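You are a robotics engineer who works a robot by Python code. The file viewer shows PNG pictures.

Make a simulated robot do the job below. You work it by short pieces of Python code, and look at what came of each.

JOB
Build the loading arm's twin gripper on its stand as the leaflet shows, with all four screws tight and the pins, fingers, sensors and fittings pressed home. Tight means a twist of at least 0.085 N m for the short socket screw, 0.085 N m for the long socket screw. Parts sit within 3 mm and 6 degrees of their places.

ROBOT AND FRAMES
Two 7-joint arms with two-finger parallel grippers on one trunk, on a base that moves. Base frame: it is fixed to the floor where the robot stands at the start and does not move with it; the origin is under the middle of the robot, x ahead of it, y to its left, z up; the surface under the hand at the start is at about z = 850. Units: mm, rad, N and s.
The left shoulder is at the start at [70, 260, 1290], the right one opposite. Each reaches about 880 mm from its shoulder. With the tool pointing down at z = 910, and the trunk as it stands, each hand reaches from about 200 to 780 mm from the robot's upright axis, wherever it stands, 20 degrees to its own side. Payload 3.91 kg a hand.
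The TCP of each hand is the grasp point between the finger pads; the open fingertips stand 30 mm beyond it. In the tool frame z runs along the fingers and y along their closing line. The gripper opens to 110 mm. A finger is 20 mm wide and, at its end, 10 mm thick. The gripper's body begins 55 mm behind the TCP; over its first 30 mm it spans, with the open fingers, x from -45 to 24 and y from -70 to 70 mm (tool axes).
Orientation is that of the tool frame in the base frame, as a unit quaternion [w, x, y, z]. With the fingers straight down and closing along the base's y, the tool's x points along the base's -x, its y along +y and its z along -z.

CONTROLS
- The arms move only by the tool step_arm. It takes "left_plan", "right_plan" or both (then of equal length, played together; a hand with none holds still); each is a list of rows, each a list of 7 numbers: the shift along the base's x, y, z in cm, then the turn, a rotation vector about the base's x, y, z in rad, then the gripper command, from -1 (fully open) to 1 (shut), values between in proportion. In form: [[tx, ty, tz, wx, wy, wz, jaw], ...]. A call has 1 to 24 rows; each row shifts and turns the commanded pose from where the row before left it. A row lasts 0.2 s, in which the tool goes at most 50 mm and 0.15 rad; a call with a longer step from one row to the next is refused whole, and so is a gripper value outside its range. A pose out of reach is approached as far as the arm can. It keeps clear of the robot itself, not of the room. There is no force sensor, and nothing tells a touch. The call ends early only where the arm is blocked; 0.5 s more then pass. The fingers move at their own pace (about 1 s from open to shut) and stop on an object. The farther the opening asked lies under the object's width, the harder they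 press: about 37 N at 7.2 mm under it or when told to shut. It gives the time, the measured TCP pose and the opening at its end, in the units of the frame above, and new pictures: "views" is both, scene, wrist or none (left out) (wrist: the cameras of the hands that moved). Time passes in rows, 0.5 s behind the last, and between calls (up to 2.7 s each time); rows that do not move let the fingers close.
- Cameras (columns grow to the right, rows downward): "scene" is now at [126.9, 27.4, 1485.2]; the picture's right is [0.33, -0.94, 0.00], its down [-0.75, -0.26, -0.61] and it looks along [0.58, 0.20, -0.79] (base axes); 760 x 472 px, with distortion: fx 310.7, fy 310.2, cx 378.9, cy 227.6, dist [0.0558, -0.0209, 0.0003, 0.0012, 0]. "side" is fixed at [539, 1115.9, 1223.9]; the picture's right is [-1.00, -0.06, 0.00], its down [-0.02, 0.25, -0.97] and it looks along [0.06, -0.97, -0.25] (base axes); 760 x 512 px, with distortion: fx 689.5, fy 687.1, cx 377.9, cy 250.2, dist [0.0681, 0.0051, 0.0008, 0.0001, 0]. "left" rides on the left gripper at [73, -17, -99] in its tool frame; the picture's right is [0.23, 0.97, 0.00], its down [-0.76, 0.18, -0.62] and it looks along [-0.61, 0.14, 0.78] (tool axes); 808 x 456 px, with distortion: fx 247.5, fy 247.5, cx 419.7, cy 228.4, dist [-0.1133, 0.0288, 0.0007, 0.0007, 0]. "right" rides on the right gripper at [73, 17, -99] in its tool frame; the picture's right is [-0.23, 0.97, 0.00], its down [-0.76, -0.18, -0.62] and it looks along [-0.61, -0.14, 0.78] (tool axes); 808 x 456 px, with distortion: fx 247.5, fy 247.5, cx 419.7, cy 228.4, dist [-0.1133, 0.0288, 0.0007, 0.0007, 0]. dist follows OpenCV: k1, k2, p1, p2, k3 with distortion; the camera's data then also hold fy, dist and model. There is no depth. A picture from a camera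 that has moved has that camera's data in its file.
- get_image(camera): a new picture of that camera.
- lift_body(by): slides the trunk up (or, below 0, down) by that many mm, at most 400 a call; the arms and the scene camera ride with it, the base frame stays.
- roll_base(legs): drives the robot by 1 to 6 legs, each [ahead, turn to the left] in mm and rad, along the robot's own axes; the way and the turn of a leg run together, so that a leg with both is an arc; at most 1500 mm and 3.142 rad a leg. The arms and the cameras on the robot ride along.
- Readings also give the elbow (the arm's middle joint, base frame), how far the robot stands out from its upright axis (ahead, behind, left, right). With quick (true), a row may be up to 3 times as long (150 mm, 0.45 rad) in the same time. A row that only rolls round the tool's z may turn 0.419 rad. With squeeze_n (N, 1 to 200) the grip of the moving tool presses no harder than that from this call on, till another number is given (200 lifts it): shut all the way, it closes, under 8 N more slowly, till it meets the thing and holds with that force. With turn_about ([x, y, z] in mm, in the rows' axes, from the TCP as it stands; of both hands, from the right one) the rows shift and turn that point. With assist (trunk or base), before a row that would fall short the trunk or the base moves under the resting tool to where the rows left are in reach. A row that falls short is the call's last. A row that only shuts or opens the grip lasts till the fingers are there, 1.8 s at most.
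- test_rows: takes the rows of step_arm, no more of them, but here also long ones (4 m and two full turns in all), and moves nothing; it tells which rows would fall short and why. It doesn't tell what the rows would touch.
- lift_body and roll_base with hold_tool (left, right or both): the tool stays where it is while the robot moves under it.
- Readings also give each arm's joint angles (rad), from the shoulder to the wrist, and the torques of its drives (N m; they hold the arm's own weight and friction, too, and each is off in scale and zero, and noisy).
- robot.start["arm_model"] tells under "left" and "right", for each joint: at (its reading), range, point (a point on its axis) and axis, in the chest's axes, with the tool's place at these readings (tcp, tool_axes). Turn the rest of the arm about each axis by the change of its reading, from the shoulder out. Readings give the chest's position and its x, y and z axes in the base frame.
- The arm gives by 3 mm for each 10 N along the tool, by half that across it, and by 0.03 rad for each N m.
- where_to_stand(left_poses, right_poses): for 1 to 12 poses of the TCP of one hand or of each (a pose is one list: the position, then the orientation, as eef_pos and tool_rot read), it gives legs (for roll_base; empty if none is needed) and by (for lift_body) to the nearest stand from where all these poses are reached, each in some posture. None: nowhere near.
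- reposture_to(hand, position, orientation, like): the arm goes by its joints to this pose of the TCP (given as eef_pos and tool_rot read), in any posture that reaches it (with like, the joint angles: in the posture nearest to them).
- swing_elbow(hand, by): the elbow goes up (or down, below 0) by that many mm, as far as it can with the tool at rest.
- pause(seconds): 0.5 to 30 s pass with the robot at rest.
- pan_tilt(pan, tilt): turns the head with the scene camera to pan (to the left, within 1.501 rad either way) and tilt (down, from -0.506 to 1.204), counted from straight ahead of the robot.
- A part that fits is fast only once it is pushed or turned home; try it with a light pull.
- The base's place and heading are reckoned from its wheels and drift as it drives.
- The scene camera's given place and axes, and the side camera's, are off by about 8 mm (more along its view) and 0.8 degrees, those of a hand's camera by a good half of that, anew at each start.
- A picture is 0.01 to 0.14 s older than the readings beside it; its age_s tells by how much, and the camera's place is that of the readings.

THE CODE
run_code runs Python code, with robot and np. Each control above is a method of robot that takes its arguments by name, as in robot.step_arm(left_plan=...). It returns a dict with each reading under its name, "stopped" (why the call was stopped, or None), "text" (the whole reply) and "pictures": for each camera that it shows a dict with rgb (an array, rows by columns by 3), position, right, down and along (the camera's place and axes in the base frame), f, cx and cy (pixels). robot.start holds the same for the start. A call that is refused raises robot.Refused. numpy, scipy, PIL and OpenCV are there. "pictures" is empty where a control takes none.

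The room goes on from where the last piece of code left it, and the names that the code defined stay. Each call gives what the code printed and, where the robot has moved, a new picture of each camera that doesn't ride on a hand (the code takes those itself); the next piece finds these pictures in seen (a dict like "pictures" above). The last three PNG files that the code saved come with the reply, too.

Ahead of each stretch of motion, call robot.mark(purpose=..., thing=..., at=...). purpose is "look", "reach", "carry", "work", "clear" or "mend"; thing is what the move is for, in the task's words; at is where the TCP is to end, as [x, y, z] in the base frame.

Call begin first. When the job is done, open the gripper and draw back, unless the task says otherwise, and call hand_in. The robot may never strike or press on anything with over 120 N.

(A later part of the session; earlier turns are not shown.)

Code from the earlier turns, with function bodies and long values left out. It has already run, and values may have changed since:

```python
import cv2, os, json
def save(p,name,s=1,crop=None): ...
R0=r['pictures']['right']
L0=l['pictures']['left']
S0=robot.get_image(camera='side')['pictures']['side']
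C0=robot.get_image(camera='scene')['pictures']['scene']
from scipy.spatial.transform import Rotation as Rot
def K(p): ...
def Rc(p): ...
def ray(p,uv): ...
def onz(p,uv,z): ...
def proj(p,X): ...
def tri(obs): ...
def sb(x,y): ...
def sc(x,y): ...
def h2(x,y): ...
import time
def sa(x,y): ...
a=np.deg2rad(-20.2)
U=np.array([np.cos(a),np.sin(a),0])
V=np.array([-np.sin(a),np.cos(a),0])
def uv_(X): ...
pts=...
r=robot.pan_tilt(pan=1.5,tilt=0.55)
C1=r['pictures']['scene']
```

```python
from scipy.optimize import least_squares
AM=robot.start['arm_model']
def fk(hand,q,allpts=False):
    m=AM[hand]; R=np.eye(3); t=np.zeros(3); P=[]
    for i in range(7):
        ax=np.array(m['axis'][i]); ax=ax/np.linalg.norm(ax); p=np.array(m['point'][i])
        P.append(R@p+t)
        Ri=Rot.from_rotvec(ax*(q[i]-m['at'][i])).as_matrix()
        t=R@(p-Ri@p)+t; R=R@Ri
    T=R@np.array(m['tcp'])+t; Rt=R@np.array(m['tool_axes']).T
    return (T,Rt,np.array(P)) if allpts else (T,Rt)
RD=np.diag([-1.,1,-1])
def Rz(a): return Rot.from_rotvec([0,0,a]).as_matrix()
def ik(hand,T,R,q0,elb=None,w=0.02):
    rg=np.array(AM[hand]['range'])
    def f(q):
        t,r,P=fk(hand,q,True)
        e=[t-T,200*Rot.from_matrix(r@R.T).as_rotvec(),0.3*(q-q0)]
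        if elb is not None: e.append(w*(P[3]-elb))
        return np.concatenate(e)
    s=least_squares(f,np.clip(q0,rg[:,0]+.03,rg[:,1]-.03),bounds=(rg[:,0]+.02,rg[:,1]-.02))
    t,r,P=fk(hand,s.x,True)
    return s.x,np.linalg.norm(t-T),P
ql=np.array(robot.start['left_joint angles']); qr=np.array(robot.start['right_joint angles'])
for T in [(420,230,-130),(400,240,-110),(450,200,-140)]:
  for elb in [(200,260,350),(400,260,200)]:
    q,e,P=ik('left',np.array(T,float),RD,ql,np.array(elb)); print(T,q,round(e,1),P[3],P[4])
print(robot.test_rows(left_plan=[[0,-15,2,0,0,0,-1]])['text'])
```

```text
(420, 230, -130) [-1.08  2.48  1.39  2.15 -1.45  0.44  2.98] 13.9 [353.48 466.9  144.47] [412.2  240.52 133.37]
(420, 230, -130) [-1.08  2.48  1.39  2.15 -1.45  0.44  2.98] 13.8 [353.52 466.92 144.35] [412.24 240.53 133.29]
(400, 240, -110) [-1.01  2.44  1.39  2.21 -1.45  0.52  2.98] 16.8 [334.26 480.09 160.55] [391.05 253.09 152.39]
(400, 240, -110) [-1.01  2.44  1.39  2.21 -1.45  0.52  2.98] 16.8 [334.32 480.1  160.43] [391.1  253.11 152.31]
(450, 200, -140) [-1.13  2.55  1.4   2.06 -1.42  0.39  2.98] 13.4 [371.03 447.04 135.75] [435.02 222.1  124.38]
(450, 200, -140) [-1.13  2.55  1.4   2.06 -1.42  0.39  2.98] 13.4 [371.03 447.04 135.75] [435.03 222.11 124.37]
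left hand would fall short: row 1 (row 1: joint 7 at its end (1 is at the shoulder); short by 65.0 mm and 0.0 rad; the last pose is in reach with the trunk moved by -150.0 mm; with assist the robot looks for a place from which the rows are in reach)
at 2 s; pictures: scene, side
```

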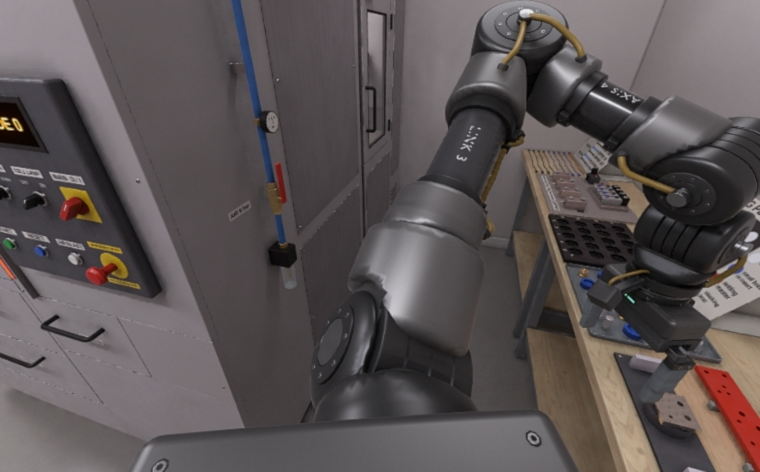

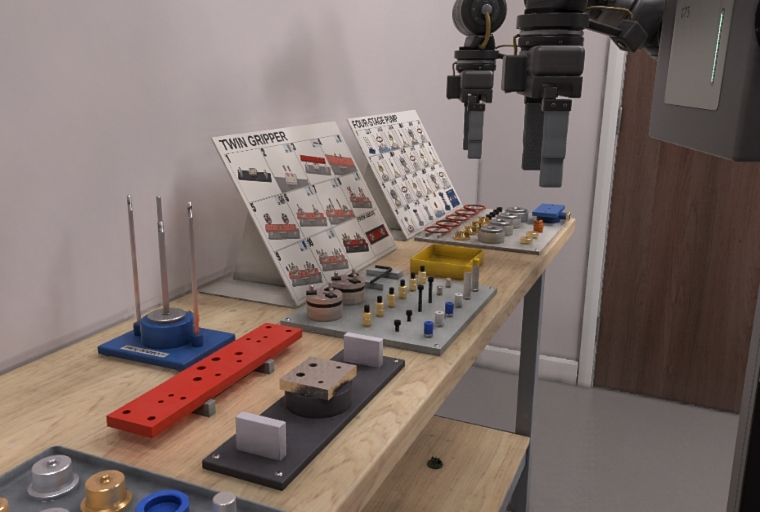

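```python
rng=np.random.default_rng(0)
def ik6(hand,T,zdir,q0):
    rg=np.array(AM[hand]['range'])[:6]
    def f(q):
        t,r=fk(hand,np.r_[q,0]); return np.concatenate([t-T,200*(r[:,2]-zdir),0.05*(q-q0[:6])])
    s=least_squares(f,np.clip(q0[:6],rg[:,0]+.03,rg[:,1]-.03),bounds=(rg[:,0]+.02,rg[:,1]-.02),max_nfev=60)
    t,r,P=fk(hand,np.r_[s.x,0],True)
    yaw=np.arctan2(-r[1,0],-r[0,0])
    return s.x,np.linalg.norm(t-T)+200*np.linalg.norm(r[:,2]-zdir),P,yaw
def survey(hand,T,n=14):
    rg=np.array(AM[hand]['range']); out=[]
    for i in range(n):
        q,e,P,yaw=ik6(hand,np.array(T,float),np.array([0,0,-1.]),rng.uniform(rg[:,0],rg[:,1]))
        if e<1: out.append((q,P[3],yaw,np.min(np.minimum(q-rg[:6,0],rg[:6,1]-q))))
    out.sort(key=lambda o:o[1][2])
    print(hand,T)
    for q,el,yaw,m in out: print('  ',q,np.round(el),'yaw at q7=0: %.0f'%np.degrees(yaw),'margin %.2f'%m)
t0=time.time()
survey('right',(464,34,-345)); survey('right',(465,-400,-390)); survey('left',(464,34,-345)); survey('left',(450,150,-140),25)
print(time.time()-t0)
```

```text
right (464, 34, -345)
   [ 1.46 -0.09 -1.7   1.47 -1.45 -0.1 ] [ 441. -196.  -46.] yaw at q7=0: 179 margin 0.02
   [ 1.46 -0.09 -1.7   1.47 -1.45 -0.1 ] [ 441. -196.  -46.] yaw at q7=0: 179 margin 0.02
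   [ 1.46 -0.09 -1.7   1.47 -1.45 -0.1 ] [ 441. -196.  -46.] yaw at q7=0: 179 margin 0.02
   [ 1.58 -0.11 -1.88  1.51 -1.26  0.02] [ 443. -189.   -8.] yaw at q7=0: -177 margin 0.20
right (465, -400, -390)
   [ 1.33 -0.31  1.66  1.75  1.45 -0.25] [ 428. -173.  -89.] yaw at q7=0: -172 margin 0.02
   [ 1.17  0.96 -1.4   1.75 -1.45 -0.25] [ 294. -554.  -89.] yaw at q7=0: 133 margin 0.02
   [ 1.29  0.97 -1.6   1.76 -1.34 -0.2 ] [ 300. -555.  -67.] yaw at q7=0: 134 margin 0.12
   [ 1.5  -0.28  1.94  1.78  1.2  -0.14] [ 440. -185.  -36.] yaw at q7=0: -175 margin 0.12
   [ 1.71  0.87 -2.3   1.81 -0.94 -0.05] [ 333. -534.   16.] yaw at q7=0: 141 margin 0.26
   [ 1.81 -0.04  2.52  1.84  0.61  0.02] [ 444. -264.   67.] yaw at q7=0: 173 margin 0.05
left (464, 34, -345)
   [ 1.46  0.09 -1.7   1.67 -1.45 -0.12] [447. 264. -46.] yaw at q7=0: 180 margin 0.02
   [ 1.46  0.09 -1.7   1.67 -1.45 -0.12] [447. 264. -46.] yaw at q7=0: 180 margin 0.02
   [ 1.49  0.09 -1.75  1.68 -1.39 -0.09] [448. 263. -34.] yaw at q7=0: 179 margin 0.07
   [ 1.53  0.08 -1.8   1.68 -1.35 -0.07] [449. 261. -24.] yaw at q7=0: 178 margin 0.12
   [ 1.58  0.07 -1.88  1.7  -1.26 -0.03] [449. 256.  -6.] yaw at q7=0: 177 margin 0.21
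left (450, 150, -140)
   [ 1.98  0.42 -1.68  2.06 -1.45  0.36] [401. 384. 139.] yaw at q7=0: 176 margin 0.02
   [ 1.98  0.42 -1.68  2.06 -1.45  0.36] [401. 384. 139.] yaw at q7=0: 176 margin 0.02
   [ 1.98  0.42 -1.68  2.06 -1.45  0.36] [401. 384. 139.] yaw at q7=0: 176 margin 0.02
   [ 2.16  0.38 -1.96  2.07 -1.17  0.4 ] [378. 372. 192.] yaw at q7=0: 174 margin 0.29
   [ 2.19  0.36 -2.01  2.08 -1.12  0.41] [373. 368. 201.] yaw at q7=0: 174 margin 0.35
   [ 2.28  0.32 -2.15  2.08 -0.97  0.43] [359. 354. 227.] yaw at q7=0: 173 margin 0.42
   [ 2.44  0.19 -2.43  2.1  -0.63  0.47] [330. 311. 272.] yaw at q7=0: 170 margin 0.13
   [ 2.45  0.18 -2.44  2.1  -0.62  0.47] [329. 309. 273.] yaw at q7=0: 170 margin 0.12
3.4466240406036377
at 2 s; pictures: none, as the robot has not moved
```

```python
def best(hand,T,zdir=np.array([0,0,-1.]),q0=None):
    rg=np.array(AM[hand]['range'])[:6]; mid=rg.mean(1); hr=(rg[:,1]-rg[:,0])/2
    def f(q):
        t,r=fk(hand,np.r_[q,0]); return np.concatenate([t-T,200*(r[:,2]-zdir),1.0*((q-mid)/hr)**6])
    s=least_squares(f,np.array([1.7,.3,-1.9,1.7,-1.1,0]) if q0 is None else q0,max_nfev=80)
    t,r,P=fk(hand,np.r_[s.x,0],True)
    return s.x,np.linalg.norm(t-T),np.min(np.minimum(s.x-rg[:,0],rg[:,1]-s.x)),P[3],np.degrees(np.arctan2(-r[1,0],-r[0,0]))
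for z in [-380,-300,-220]:
    print('z',z)
    for x in [420,480,600]:
        print(x,' '.join('%5d:%5.2f'%(y,best('right',np.array([x,y,z]))[2]) for y in [-500,-400,-250,-100,0,50,100,150,200]))
for T in [(480,160,-345),(480,160,-260),(480,100,-260),(480,0,-260),(600,0,-310),(420,-420,-300),(600,-420,-310)]: print(T,best('right',np.array(T)))
```

```text
z -380
420  -500: 0.31  -400: 0.31  -250: 0.33  -100: 0.35     0: 0.34    50: 0.22   100: 0.10   150:-0.04   200:-0.21
480  -500: 0.32  -400: 0.32  -250: 0.34  -100: 0.35     0: 0.34    50: 0.21   100: 0.08   150:-0.09   200:-0.33
600  -500: 0.31  -400: 0.33  -250: 0.34  -100: 0.33     0: 0.19    50:-0.01   100:-0.22   150:-0.70   200:-0.73
z -300
420  -500: 0.20  -400: 0.24  -250: 0.31  -100: 0.37     0: 0.35    50: 0.23   100: 0.11   150:-0.02   200:-0.18
480  -500: 0.23  -400: 0.27  -250: 0.32  -100: 0.36     0: 0.35    50: 0.23   100: 0.09   150:-0.06   200:-0.27
600  -500: 0.25  -400: 0.28  -250: 0.31  -100: 0.32     0: 0.22    50: 0.05   100:-0.13   150:-0.38   200:-0.64
z -220
420  -500: 0.11  -400: 0.19  -250: 0.25  -100: 0.38     0: 0.37    50: 0.25   100: 0.12   150:-0.01   200:-0.17
480  -500: 0.16  -400: 0.22  -250: 0.31  -100: 0.37     0: 0.36    50: 0.24   100: 0.11   150:-0.05   200:-0.24
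600  -500: 0.19  -400: 0.23  -250: 0.29  -100: 0.32     0: 0.23    50: 0.06   100:-0.11   150:-0.25   200:-0.54
(480, 160, -345) (array([ 1.55, -0.51, -1.95,  0.87, -1.27,  0.22]), np.float64(0.04020617929654903), np.float64(-0.11116785962769998), array([385.02, -49.66, -19.12]), np.float64(171.23349917422686))
(480, 160, -260) (array([ 1.79, -0.49, -1.96,  1.03, -1.24,  0.42]), np.float64(0.030040226113473498), np.float64(-0.0873273121727452), array([385.33, -57.36,  58.03]), np.float64(178.86844147180662))
(480, 100, -260) (array([ 1.82, -0.3 , -1.95,  1.34, -1.18,  0.34]), np.float64(0.005731955043871936), np.float64(0.10033686021408039), array([ 414.33, -120.66,   76.98]), np.float64(-175.00568409645174))
(480, 0, -260) (array([ 1.87, -0.04, -2.  ,  1.67, -1.1 ,  0.26]), np.float64(0.0005303776818731142), np.float64(0.3564539851501015), array([ 433.48, -215.22,   99.25]), np.float64(-171.9187060040317))
(600, 0, -310) (array([ 1.68, -0.18, -2.09,  0.97, -1.17,  0.39]), np.float64(0.0033984714445452918), np.float64(0.2197474384152954), array([ 436.64, -165.53,   23.99]), np.float64(158.7330909652776))
(420, -420, -300) (array([ 1.88,  1.07, -2.15,  2.06, -1.23, -0.02]), np.float64(0.0012993701845821076), np.float64(0.23357097366003088), array([ 268.76, -580.63,   45.04]), np.float64(144.17445718246213))
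(600, -420, -310) (array([ 1.72,  0.68, -2.11,  1.23, -1.19,  0.26]), np.float64(0.0006624390252679529), np.float64(0.27920600778655613), array([ 380.5 , -476.36,   31.3 ]), np.float64(122.81480163665326))
at 2 s; pictures: none, as the robot has not moved
```

```python
bh=[((146,687),(274,250)),((245,712),(243,270)),((283,646),(289,277)),((324,621),(303,286)),((372,633),(287,295)),((429,555),(342,309)),((511,539),(347,329)),((444,512),(381,314)),((503,476),(408,330)),((597,484),(388,353)),((595,454),(421,355)),((633,396),(481,369)),((675,405),(466,382)),((702,388),(482,390)),((714,348),(531,400)),((795,363),(502,424))]
P=np.array([uv_(onz(S0,sb(*s),872)) for s,c in bh]); Q=np.array([uv_(onz(C0,sc(*c),872)) for s,c in bh])
print(np.c_[P-P[[0,1,14,15]].mean(0),Q-Q[[0,1,14,15]].mean(0)],P[[0,1,14,15]].mean(0),Q[[0,1,14,15]].mean(0))
for n,q in {'pinr':(891,499),'pinl':(842,538),'scr':(994,510),'scl':(922,568)}.items(): print(n,uv_(tri([(S0,sb(*q)),(C0,sc(*{'pinr':(270,408),'pinl':(243,391),'scr':(244,434),'scl':(203,408)}[n]))])[0]))
tp={'ss1':((1230,322),(505,602)),'ss2':((1276,283),(563,641)),'ls1':((1323,183),(628,655)),'ls2':((1364,150),(694,700)),'pin1':((1399,185),(754,774)),'pin2':((1433,155),(825,823)),'f1':((1108,262),(555,543)),'f6':((1330,105),(880,746)),'sens1':((1512,105),(716,792)),'sens2':((1546,75),(793,846)),'chuck1':((936,219),(641,477)),'keytip':((1122,172),(816,623)),'keyend':((1141,105),(979,668)),'keybend':((1203,113),(950,700))}
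for n,(s,c) in tp.items(): print(n,uv_(tri([(S0,sb(*s)),(C0,sc(*c))])[0]))
```

```text
[[  18.2   134.55    0.     16.82  131.3     0.  ]
 [ -15.19  135.37    0.    -15.82  131.59    0.  ]
 [   0.84  102.46    0.      1.11   98.26    0.  ]
 [   0.56   86.3     0.      0.43   82.27    0.  ]
 [ -16.41   87.05    0.    -14.88   83.93    0.  ]
 [   0.63   40.71    0.      0.28   40.42    0.  ]
 [ -14.76   22.41    0.    -13.62   21.59    0.  ]
 [  15.57   14.43    0.     14.94   13.91    0.  ]
 [  15.59  -14.71    0.     14.59  -13.98    0.  ]
 [ -14.99  -20.99    0.    -13.42  -19.95    0.  ]
 [  -0.78  -40.41    0.      0.41  -39.94    0.  ]
 [  16.02  -86.55    0.     17.04  -83.42    0.  ]
 [  -1.39  -85.32    0.     -0.19  -84.04    0.  ]
 [  -1.37 -101.79    0.      0.85  -98.26    0.  ]
 [  15.34 -135.6     0.     15.21 -131.63    0.  ]
 [ -18.35 -134.32    0.    -16.22 -131.27    0.  ]] [614.37 591.53 872.  ] [598.45 606.16 872.  ]
pinr [479.86 592.57 894.76]
pinl [480.2  619.68 894.04]
scr [450.52 586.9  894.94]
scl [451.04 627.59 894.23]
ss1 [464.94 372.15 875.87]
ss2 [464.92 326.38 875.57]
ls1 [464.6  280.34 901.87]
ls2 [463.86 234.06 902.09]
pin1 [462.98 188.68 873.78]
pin2 [462.64 142.88 873.79]
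f1 [512.71 370.98 890.83]
f6 [511.46 141.97 890.91]
sens1 [416.63 189.64 914.86]
sens2 [415.55 143.16 915.88]
chuck1 [588.94 361.04 894.36]
keytip [576.37 217.48 873.01]
keyend [607.73 126.42 874.87]
keybend [576.11 128.69 875.43]
at 2 s; pictures: none, as the robot has not moved
```

```python
p0=np.array(robot.start['right_eef_pos'])
for x in [450,480]:
  for y in [90,110,125,140]:
    for z in [950]:
        a_=np.array([x,-200,1050])-p0; b_=np.array([x,y,z])-np.array([x,-200,1050])
        t=robot.test_rows(right_plan=[[*(a_/10),0,0,-1.57,0],[*(b_/10),0,0,0,0]])
        print(x,y,z,t['text'][:230])
print(t.keys())
```

```text
450 90 950 every row is in reach
450 110 950 every row is in reach
450 125 950 every row is in reach
450 140 950 every row is in reach
480 90 950 every row is in reach
480 110 950 every row is in reach
480 125 950 every row is in reach
480 140 950 every row is in reach
dict_keys(['stopped', 'text', 'every row is in reach', 'pictures'])
at 2 s; pictures: scene, side
```

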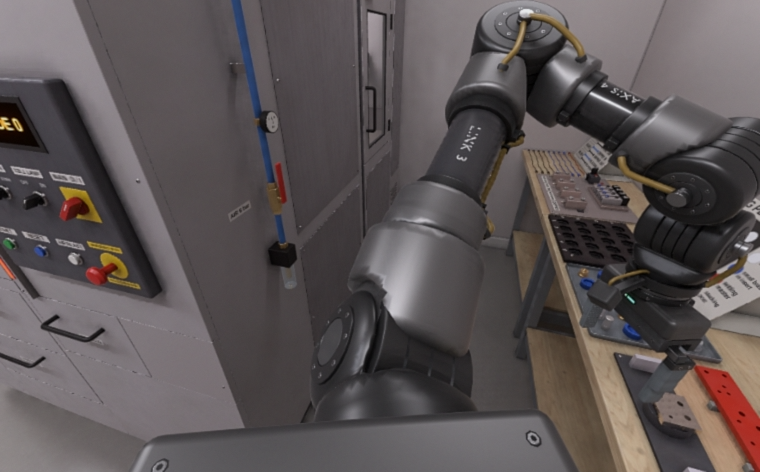

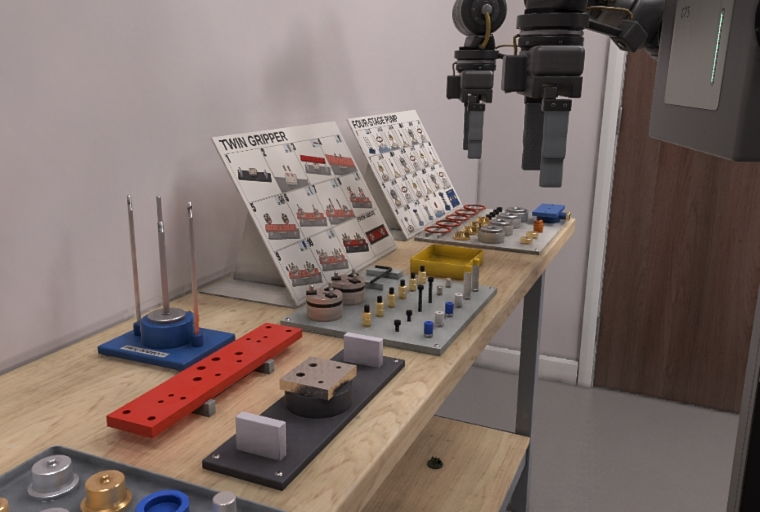

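```python
print('plan sheet bottom right',uv_(onz(C0,(294,118),850)),'bottom left',uv_(onz(C0,(228,82),850)))
for z in [1050,1100,1150]: print(z,uv_(onz(C0,(311,21),z)))
for z in [100,200,300]:
    A=onz(C0,np.array([(150+595/3,200+686/3),(150+680/3,200+668/3),(150+780/3,200+695/3),(150+850/3,200+750/3),(150+892/3,200+812/3)]),z); print(z,np.hypot(A[:,0],A[:,1]),np.degrees(np.arctan2(A[:,1],A[:,0])))
for q in [(1040,712),(1022,508),(1058,660),(1075,820)]: print([uv_(onz(C1,h2(*q),z)) for z in (0,250)])
```

```text
plan sheet bottom right [673.04 924.23 850.  ] bottom left [ 667.79 1305.57  850.  ]
1050 [ 922.85 1053.53 1050.  ]
1100 [ 829.42  940.48 1100.  ]
1150 [ 735.99  827.42 1150.  ]
100 [274.94 275.66 280.58 286.89 287.61] [ 40.18  17.86  -8.28 -27.66 -41.67]
200 [263.4  265.09 269.13 273.44 272.48] [ 39.22  17.66  -7.59 -26.41 -40.08]
300 [251.94 254.52 257.72 260.14 257.59] [ 38.18  17.44  -6.83 -25.02 -38.3 ]
[array([ 456.16, 1403.19,    0.  ]), array([ 384.29, 1190.64,  250.  ])]
[array([ 477.74, 2395.55,    0.  ]), array([ 402.32, 2019.58,  250.  ])]
[array([ 524.9 , 1609.35,   -0.  ]), array([ 441.71, 1362.86,  250.  ])]
[array([ 505.  , 1117.68,    0.  ]), array([425.09, 952.15, 250.  ])]
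at 2 s; pictures: none, as the robot has not moved
```

```python
robot.mark(purpose='look',thing='the room for the turn',at=[457,-26,1119])
r=robot.pan_tilt(pan=-1.5,tilt=0.55); C2=r['pictures']['scene']
```

```text
at 5 s; pictures: scene, side
```

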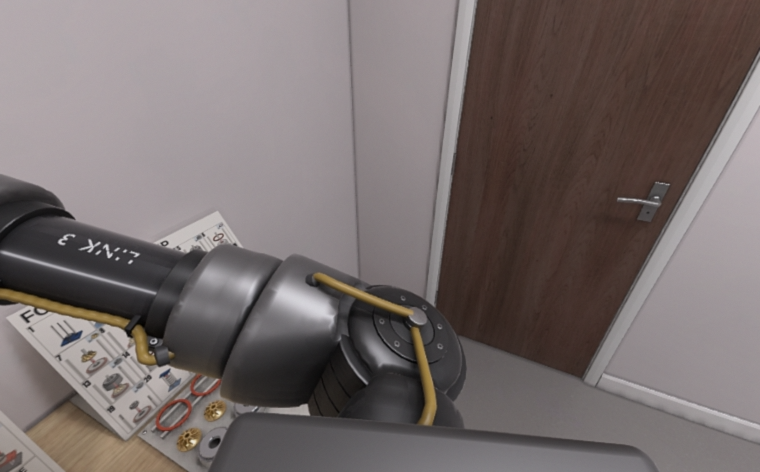

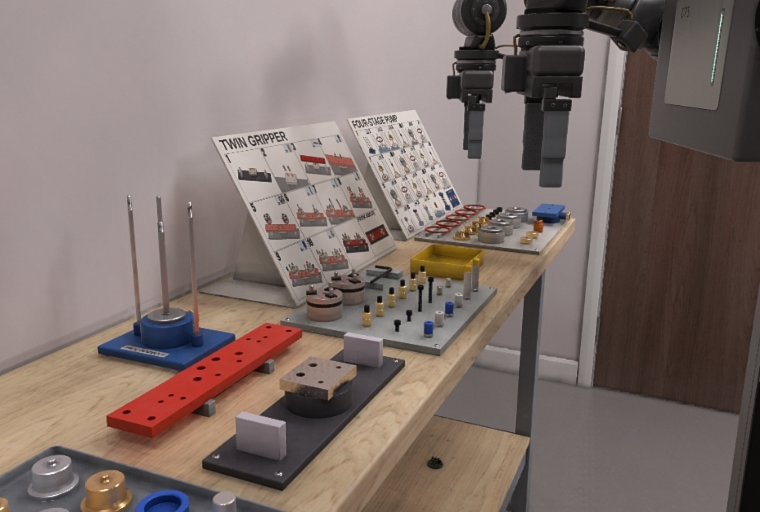

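```python
robot.mark(purpose='reach',thing='the stand',at=[639,406,1119])
r=robot.roll_base(legs=[[0,-1.924],[-625,0],[0,1.571]]); print(r['text'])
r=robot.pan_tilt(pan=-0.25,tilt=0.95); C3=r['pictures']['scene']
```

```text
clock: 16.7
left_eef_pos: [691.2, 826.8, 1143.0]
left_tool_rot: [-0.001, 0.149, 0.989, 0.001]
left_width: 110.3
left_joint angles: [-0.616, 2.297, 0.618, 2.208, -1.107, 0.375, 2.731]
left_joint torques: [14.8, 9.78, 6.65, -3.39, 0.09, -0.32, -0.04]
left_elbow: [572.5, 1021.6, 1490.8]
right_eef_pos: [610.9, 426.9, 1118.2]
right_tool_rot: [0.0, 0.149, 0.989, 0.0]
right_width: 110.0
right_joint angles: [1.948, 0.082, -1.751, 1.822, -1.332, 0.328, -2.967]
right_joint torques: [20.61, 3.63, 8.13, -1.26, -0.02, -0.23, -0.19]
right_elbow: [511.2, 209.8, 1422.9]
trunk travel left (down, up): [-800.0, 140.0]
robot x, y, heading: [181.1, 587.3, -0.298]
stands out: [502.0, 284.0, 612.0, 329.0]
chest position: [182.4, 587.1, 1289.4]
chest axes: [[0.9551, -0.2963, -0.0004], [0.2963, 0.9551, 0.0002], [0.0003, -0.0003, 1.0]]
head pan, tilt: [-1.499, 0.55]
at 19 s; pictures: scene, side
```

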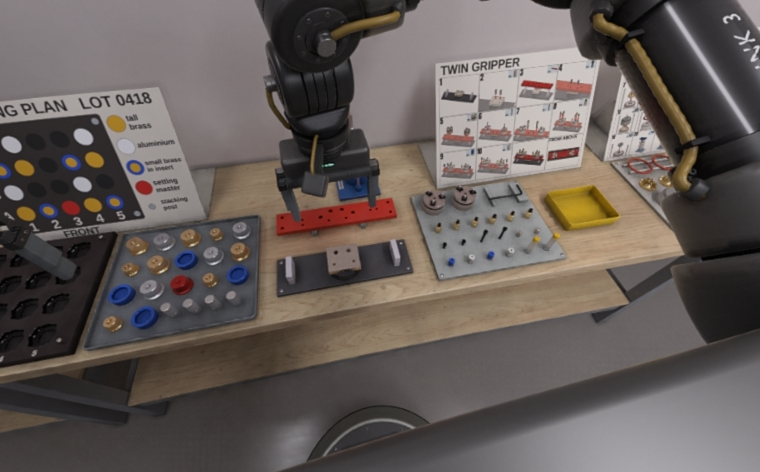

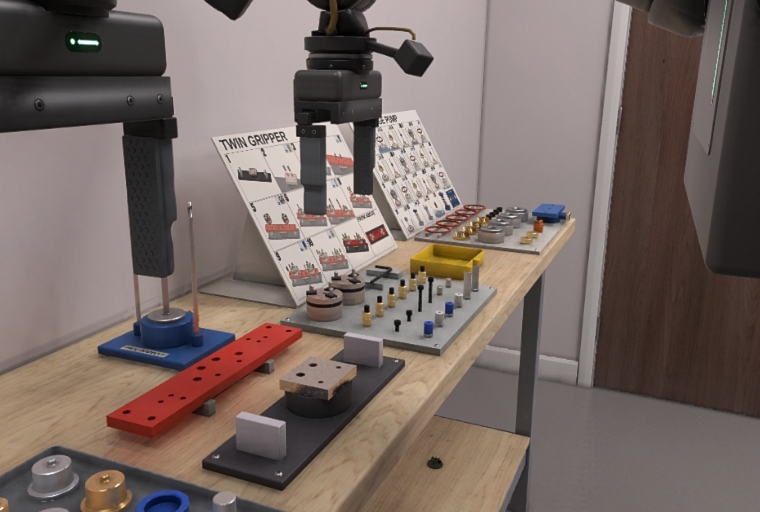

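```python
def grab(cam,n=4):
    ps=[robot.get_image(camera=cam)['pictures'][cam] for i in range(n)]
    p=dict(ps[-1]); p['rgb']=np.clip(np.mean([q['rgb'].astype(float) for q in ps],0)+.5,0,255).astype(np.uint8); 
    p['noise']=float(np.std(ps[0]['rgb'].astype(float)-ps[-1]['rgb'])) ; return p
R1=grab('right'); C3=grab('scene'); L1=grab('left')
print(R1['noise'],C3['noise'],R1['position'])
save(R1,'a.png',2); save(C3,'b.png',5,(260,40,620,310)); save(L1,'c.png',2)
```

```text
3.5357741023472293 1.0829520736844187 [ 546.2  464.8 1218.6]
at 19 s; pictures: a.png, b.png, c.png
```

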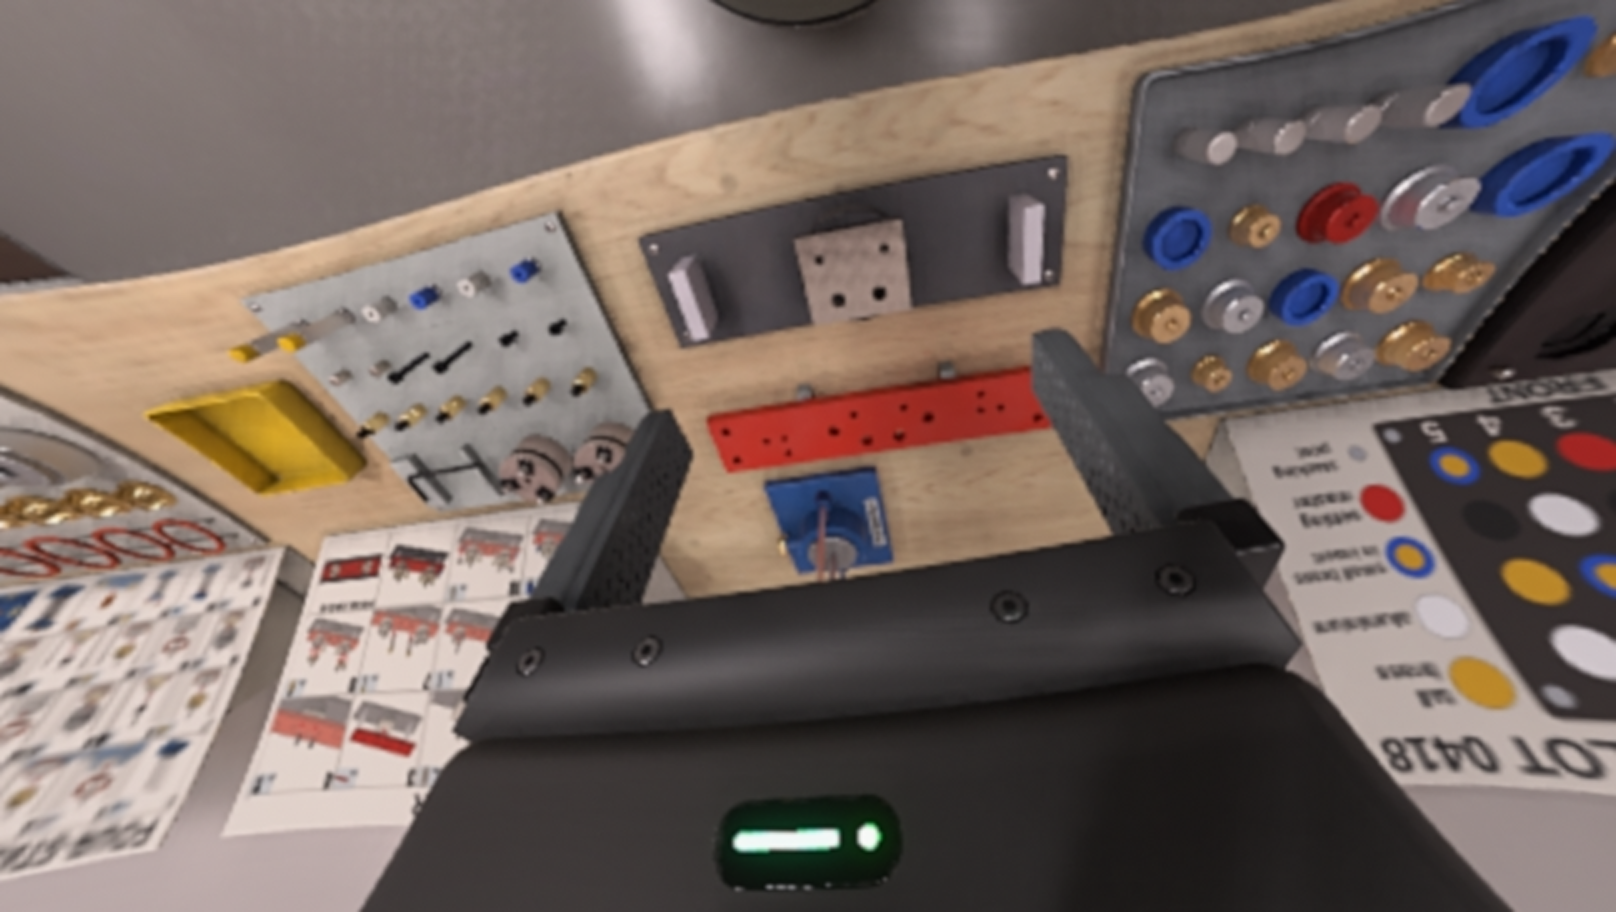

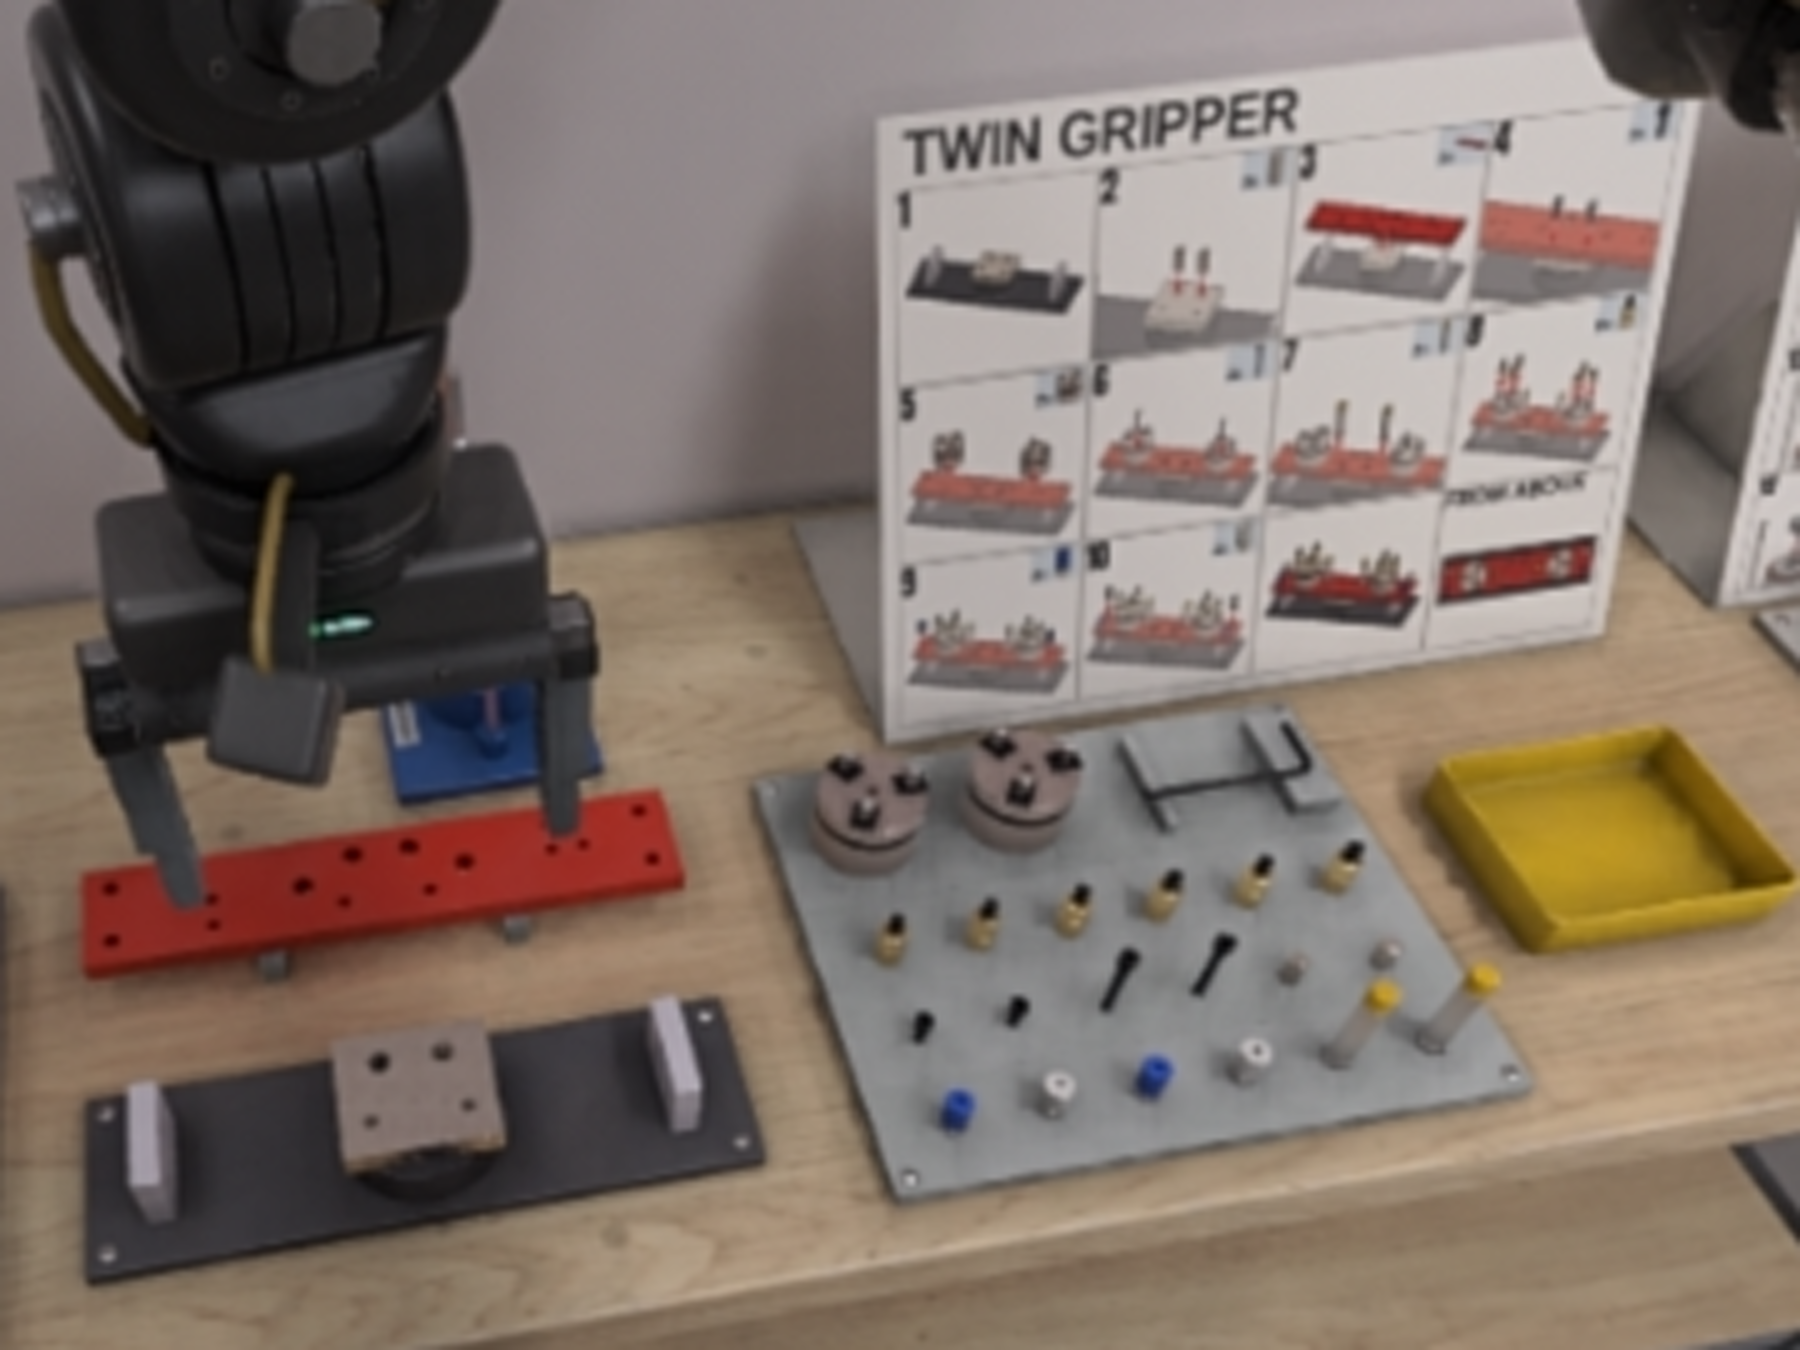

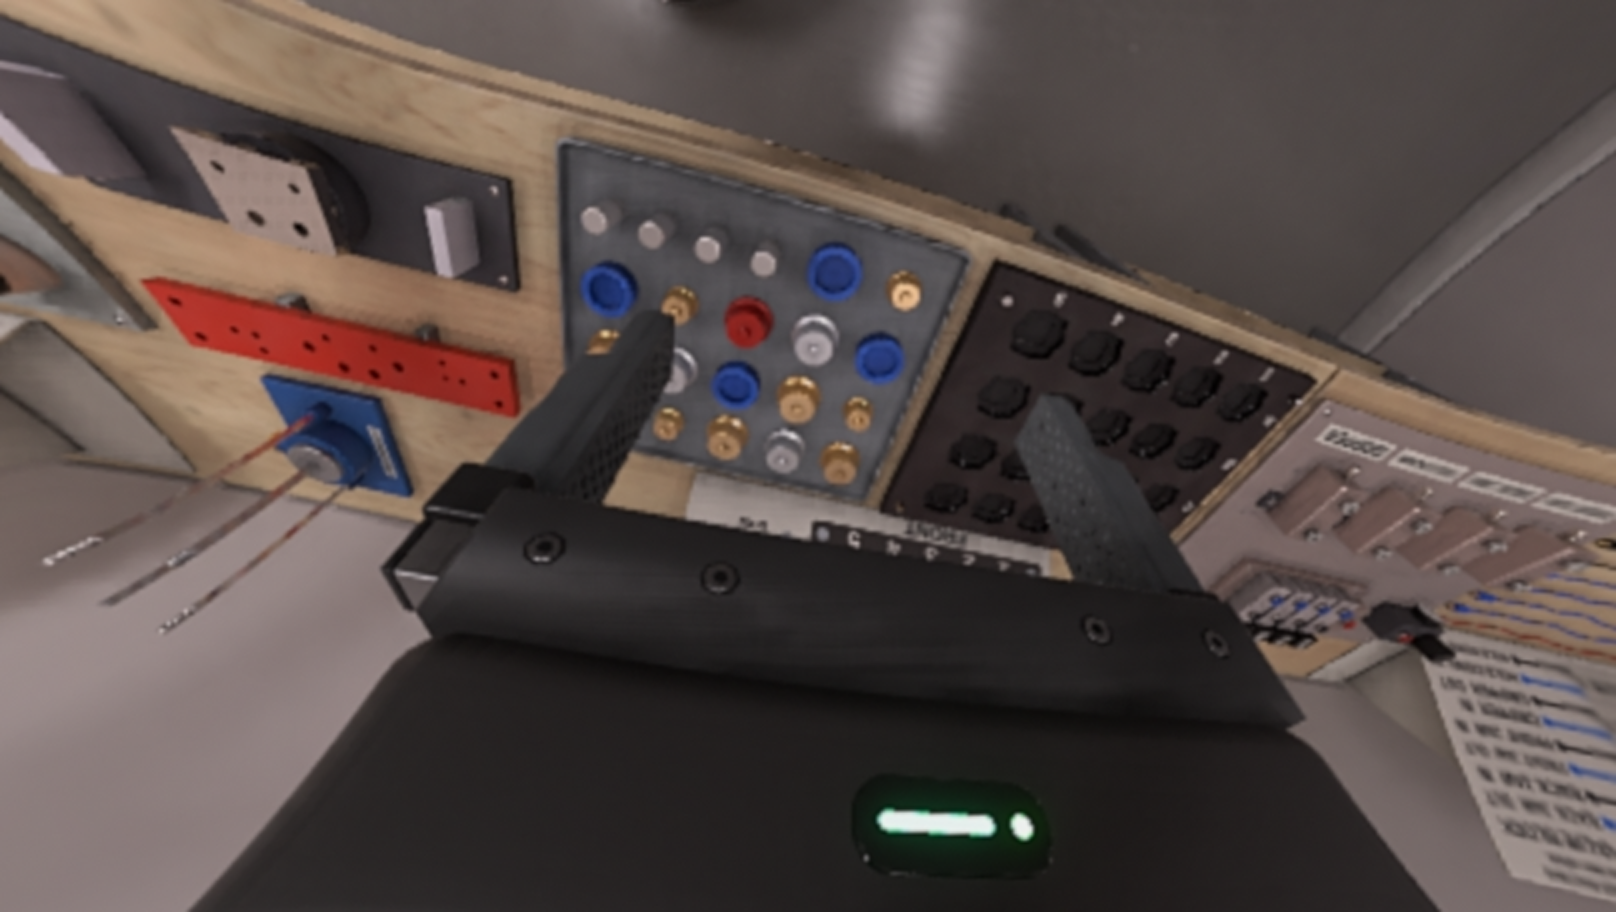

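```python
def s5(x,y): return (260+(x+.5)/5-.5,40+(y+.5)/5-.5)
pts={'fl_pin_r':[(R1,h2(838,300)),(L1,h2(256,217)),(C3,s5(442,1051))],
'fl_pin_l':[(R1,h2(879,293)),(L1,h2(301,230)),(C3,s5(379,1061))],
'fl_sc_r':[(R1,h2(818,259)),(L1,h2(217,165)),(C3,s5(469,1105))],
'fl_sc_l':[(R1,h2(884,248)),(L1,h2(293,188)),(C3,s5(371,1121))],
'st_nl':[(R1,h2(1052,174)),(L1,h2(493,190)),(C3,s5(108,1254))],
'st_nr':[(R1,h2(654,247)),(C3,s5(742,1142))],
'tr_nl':[(R1,h2(550,227)),(C3,s5(909,1178))],
'tr_nr':[(R1,h2(257,306)),(C3,s5(1512,1074))],
'bar_rn':[(R1,h2(726,432)),(L1,h2(175,301)),(C3,s5(652,858))],
'bar_lf':[(R1,h2(1038,417)),(L1,h2(498,404)),(C3,s5(110,888))],
}
X={}
for k,o in pts.items():
    X[k],e=tri(o); print(k,X[k],uv_(X[k]),e)
for a_,b_ in [('st_nl','st_nr'),('tr_nl','tr_nr')]:
    d=X[a_]-X[b_]; print(np.degrees(np.arctan2(d[1],d[0]))-90,np.linalg.norm(d))
    d=onz(R1,pts[a_][0][1],859)-onz(R1,pts[b_][0][1],859); print(np.degrees(np.arctan2(d[1],d[0]))-90,np.linalg.norm(d))
c=np.array([182.4,587.1,0]); Rr=Rz(-0.301)
for k in X: print(k,(X[k]-c)@Rr)
```

```text
fl_pin_r [650.05 398.08 881.4 ] [472.61 598.05 881.4 ] [array([-2.4, -3.2]), array([1.6, 1.7]), array([-0.9, -1.2])]
fl_pin_l [660.16 425.   882.  ] [472.8  626.81 882.  ] [array([-2.4, -3. ]), array([1.2, 1.2]), array([-1.1, -1.2])]
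fl_sc_r [619.3  400.85 880.37] [442.8  590.04 880.37] [array([-2.4, -3.1]), array([2.3, 2. ]), array([-0.8, -1.1])]
fl_sc_l [634.33 442.09 882.39] [442.66 633.93 882.39] [array([-2.7, -3.2]), array([1.5, 1.5]), array([-1.1, -1.2])]
st_nl [655.18 563.89 847.34] [420.17 755.44 847.34] [array([-2.3, -3.4]), array([0.7, 1.4]), array([-1.1, -1.3])]
st_nr [562.28 284.94 819.46] [429.31 461.57 819.46] [array([ 0.4, -0.5]), array([ 0.2, -0.3])]
tr_nl [504.86 229.56 824.74] [394.54 389.77 824.74] [array([ 0.9, -1.4]), array([ 0.6, -0.9])]
tr_nr [400.28 -51.6  826.67] [393.48  89.79 826.67] [array([ 0.6, -2.2]), array([ 0.5, -1.6])]
bar_rn [708.82 247.03 860.83] [579.93 476.59 860.83] [array([-2.4, -3. ]), array([1.6, 1.4]), array([-1. , -1.4])]
bar_lf [829.11 491.52 867.75] [608.39 747.58 867.75] [array([-2.2, -2.4]), array([-0.2,  0.6]), array([-1.6, -1.1])]
-18.41834800373384 295.3320780691729
-20.320461207526122 277.6007480399912
-20.403308744254858 299.99129055779247
-20.09064705585655 278.4983675012687
fl_pin_r [502.67 -41.88 881.4 ]
fl_pin_l [504.34 -13.17 882.  ]
fl_sc_r [472.48 -48.34 880.37]
fl_sc_l [474.6   -4.51 882.39]
st_nl [458.4  118.   847.34]
st_nr [ 452.39 -175.95  819.46]
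tr_nl [ 413.96 -245.86  824.74]
tr_nr [ 397.44 -545.39  826.67]
bar_rn [ 603.58 -168.71  860.83]
bar_lf [645.97 100.45 867.75]
at 19 s; pictures: none, as the robot has not moved
```

```python
RB=Rz(np.deg2rad(-20.2))
def W(p): return RB@np.array(p,float)     # bench(u,v,z)->base
def B(p): return np.array(p,float)@RB
def Ry(a): return Rot.from_rotvec([0,a,0]).as_matrix()
def Rx(a): return Rot.from_rotvec([a,0,0]).as_matrix()
def tool(yaw,fwd=0,side=0):  # degrees, bench axes; yaw 0 = camera toward robot
    return RB@Rx(np.deg2rad(side))@Ry(-np.deg2rad(fwd))@Rz(np.deg2rad(yaw))@RD
def q2R(q): return Rot.from_quat([q[1],q[2],q[3],q[0]]).as_matrix()
def R2q(R):
    q=Rot.from_matrix(R).as_quat(); return [q[3],q[0],q[1],q[2]]
Rt=q2R(r['right_tool_rot']); Tt=np.array(r['right_eef_pos'])
CAM0={'right':((np.array(R1['position'])-Tt)@Rt, Rt.T@Rc(R1))}
Rt=q2R(r['left_tool_rot']); Tt=np.array(r['left_eef_pos'])
CAM0['left']=((np.array(L1['position'])-Tt)@Rt, Rt.T@Rc(L1))
print(CAM0)
def simcam(T,R,hand='right',cal=None):
    t,rc=(cal or CAM0)[hand]; M=R@rc
    return dict(position=T+R@t,right=M[:,0],down=M[:,1],along=M[:,2],f=247.5,fy=247.5,cx=419.7,cy=228.4,dist=R1['dist'])
def leaf(v,s): return np.array([655+0.485*s,v,852+0.875*s])
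def sim(Tb,R):
    c=simcam(W(Tb),R); im=R1['rgb'].copy()
    for i in range(4):
        for j in range(3):
            v0=314-100*i; s0=262-83*j
            q=proj(c,[W(leaf(v0-a*100,s0-b*83)) for a,b in [(0,0),(.5,0),(1,0),(1,1),(.5,1),(0,1)]])
            cv2.polylines(im,[q.astype(np.int32)],True,(0,255,0),1)
            cv2.putText(im,str(1+i+4*j),tuple(q.mean(0).astype(int)),0,.6,(255,255,0),2)
    n=np.array([-.875,0,.485]); pts=[(0,60,30),(0,-60,30),(-45,70,-55),(-45,-70,-55),(24,70,-55),(100,17,-99)]
    Rb=RB.T@R; Q=[np.array(Tb)+Rb@np.array(p) for p in pts]
    print([(round((q-leaf(0,0))@n),round(q[2])) for q in Q])
    return im
ims=[sim((650,115,1010),tool(-180,65)),sim((655,115,985),tool(-180,70))]
save(np.vstack(ims),'a.png')
def ikfull(hand,Tb,R,chest=np.array([182.4,587.1,1289.4]),Rr=Rz(-0.301)):
    T=(W(Tb)-chest)@Rr; Rl=Rr.T@R
    q,e,m,el,y=best(hand,T,Rl[:,2]); t,r0=fk(hand,np.r_[q,0]); ax=np.array(AM[hand]['axis'][6])@np.array(AM[hand]['tool_axes'][2])
    q7=np.sign(ax)*Rot.from_matrix(r0.T@Rl).as_rotvec()[2]
    return np.r_[q,q7],round(e,1),round(m,2),np.round(el)
print(ikfull('right',(650,115,1010),tool(-180,65)))
print(ikfull('right',(463,189,900),tool(-180)),ikfull('right',(463,189,900),tool(-90)),ikfull('right',(480,600,930),tool(-90)),sep='\n')
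```

```text
{'right': (array([  72.78,   16.8 , -100.3 ]), array([[-0.23, -0.76, -0.61],
       [ 0.97, -0.18, -0.14],
       [ 0.  , -0.62,  0.78]])), 'left': (array([  73.24,  -18.26, -100.56]), array([[ 0.23, -0.76, -0.61],
       [ 0.97,  0.18,  0.14],
       [ 0.  , -0.62,  0.78]]))}
[(51, 997), (51, 997), (133, 992), (133, 992), (138, 1055), (187, 1142)]
[(35, 975), (35, 975), (112, 962), (112, 962), (123, 1026), (178, 1113)]
(array([ 0.82,  1.2 , -1.14,  1.58, -0.09, -0.41, -1.67]), np.float64(0.0), np.float64(0.93), array([ 198., -603., -102.]))
(array([ 1.52,  1.01, -1.97,  1.68, -1.14, -0.07, -0.85]), np.float64(0.0), np.float64(0.33), array([ 295., -565.,  -22.]))
(array([ 1.52,  1.01, -1.97,  1.68, -1.14, -0.07, -2.43]), np.float64(0.0), np.float64(0.33), array([ 295., -565.,  -22.]))
(array([ 1.63,  0.03, -2.03,  1.52, -1.12,  0.08, -1.6 ]), np.float64(0.0), np.float64(0.35), array([ 449., -245.,    7.]))
at 19 s; pictures: a.png
```

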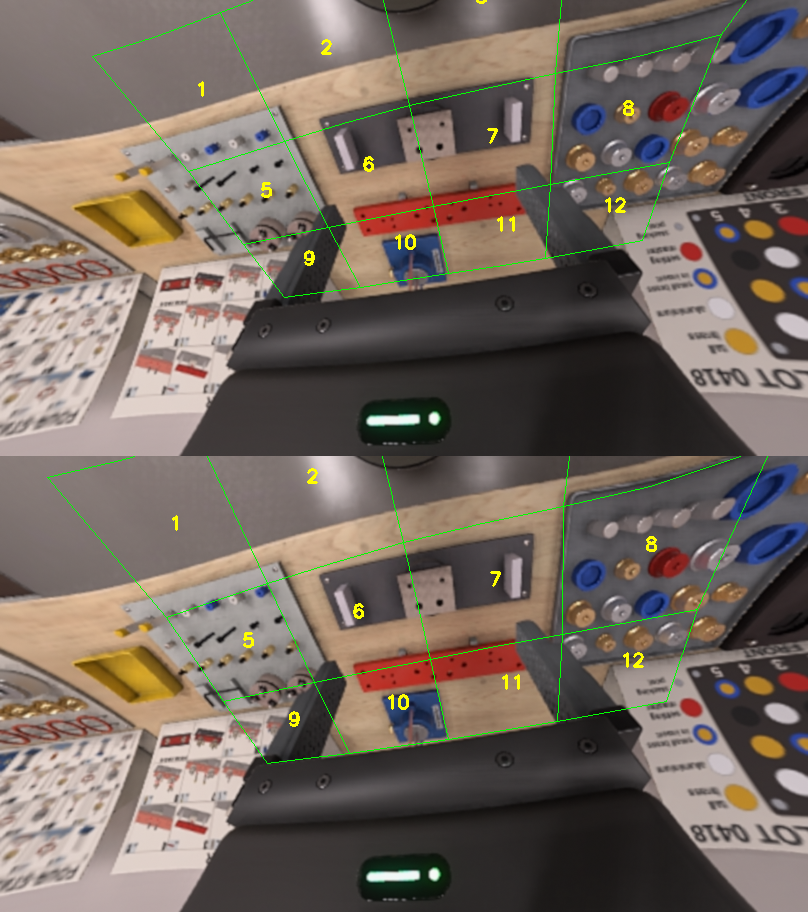

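```python
from scipy.spatial.transform import Slerp
ST={'r':r}
def meas(hand,r=None):
    r=r or ST['r']; return np.array(r[hand+'_eef_pos'],float),q2R(r[hand+'_tool_rot'])
CMD={h:list(meas(h))+[110.] for h in ['left','right']}
LOG=[]
def jaw(w): return float(np.clip(1-2*w/110.,-1,1))
def ang(A,Bm): return np.linalg.norm(Rot.from_matrix(Bm@A.T).as_rotvec())
def plan(hand,wps,v=40,wmax=0.13,n=None,blend=30,ease=True):
    """wps: list of (Tbench or None,R or None,width or None) -> list of poses (base)"""
    T,R,w=CMD[hand]; K_=[(T,R,w)]
    for t_,r_,w_ in wps:
        T=W(t_) if t_ is not None else T; R=r_ if r_ is not None else R; w=w_ if w_ is not None else w
        K_.append((T,R,w))
    d=[max(np.linalg.norm(b[0]-a[0])/v,ang(a[1],b[1])/wmax,1e-3) for a,b in zip(K_,K_[1:])]
    s=np.r_[0,np.cumsum(d)]; L=s[-1]
    acc=1.0 if ease else 0.0
    N=n or max(1,int(np.ceil(L+acc*min(1,L))))
    tt=np.arange(1,N+1,dtype=float); a=min(acc,N/2)
    if a>0:
        vm=L/(N-a); ss=np.where(tt<a,vm*tt**2/(2*a),np.where(tt>N-a,L-vm*(N-tt)**2/(2*a),vm*(tt-a/2)))
    else: ss=L*tt/N
    ss[-1]=L
    sl=Slerp(s,Rot.from_matrix(np.array([k[1] for k in K_]))); P=np.array([k[0] for k in K_]); Ws=[k[2] for k in K_]
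    out=[]
    for x in np.clip(ss,0,L):
        i=min(np.searchsorted(s,x-1e-9),len(K_)-1); i=max(i,1)
        out.append((np.array([np.interp(x,s,P[:,j]) for j in range(3)]),sl(x).as_matrix(),Ws[i]))
    return out
def torows(hand,poses):
    T,R,w=CMD[hand]; rows=[]
    for t,r_,w in poses:
        rows.append([*((t-T)/10),*Rot.from_matrix(r_@R.T).as_rotvec(),jaw(w)]); T,R=t,r_
    return [[float(x) for x in q] for q in rows]
def status(hand):
    T,R=meas(hand); c=CMD[hand]; r=ST['r']
    return '%s B=%s err=%s rot=%s w=%.1f q=%s'%(hand,B(T),B(T-c[0]),1000*B(Rot.from_matrix(R@c[1].T).as_rotvec()),r[hand+'_width'],np.array(r[hand+'_joint angles']))
def play(pl,quiet=False,**kw):
    N=max(len(p) for p in pl.values())
    pl={h:p+[p[-1]]*(N-len(p)) for h,p in pl.items()}
    k=int(np.ceil(N/24)); step=int(np.ceil(N/k))
    for i in range(0,N,step):
        args={h+'_plan':torows(h,p[i:i+step]) for h,p in pl.items()}
        r=robot.step_arm(**args,**kw); ST['r']=r
        for h,p in pl.items(): CMD[h]=list(p[i:i+step][-1])
        LOG.append({k_:v for k_,v in r.items() if k_ not in('pictures','text')})
        if r['stopped']:
            print('STOPPED',r['stopped']); print(r['text']); raise RuntimeError('stopped')
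    if not quiet:
        for h in pl: print(status(h))
    return r
def go(hand,*wps,hold=0,quiet=False,squeeze=None,**kw):
    p=plan(hand,list(wps),**kw); p=p+[p[-1]]*hold
    return play({hand:p},quiet=quiet,**({'squeeze_n':squeeze} if squeeze else {}))
def test(hand,*wps,**kw):
    p=plan(hand,list(wps),**kw); k=int(np.ceil(len(p)/24)); p=p[::-1][::k][::-1]
    return robot.test_rows(**{hand+'_plan':torows(hand,p)})['text']
def mark(purpose,thing,at): robot.mark(purpose=purpose,thing=thing,at=[float(x) for x in W(at)])
SHOTS=[]
def shot(hand='right',n=6):
    p=grab(hand,n); p['T'],p['R']=meas(hand); p['hand']=hand; p['w']=ST['r'][hand+'_width']; p['id']=len(SHOTS); p['r']={k:v for k,v in ST['r'].items() if k not in('pictures','text')}; SHOTS.append(p); return p
p=dict(R1); p['T'],p['R']=meas('right'); p['hand']='right'; p['id']=0; p['w']=110; SHOTS.append(p)
Ta=(648,217,990); Ra=tool(-90,60)
sim(Ta,Ra)
wps=[((530,380,1070),tool(-55,30),30),(Ta,Ra,30)]
print(test('right',*wps,((648,17,990),Ra,30),((463,189,960),tool(-90),30)))
```

```text
[(42, 1027), (44, 923), (127, 1078), (129, 957), (127, 1078), (172, 1054)]
every row is in reach
at 19 s; pictures: scene, side
```

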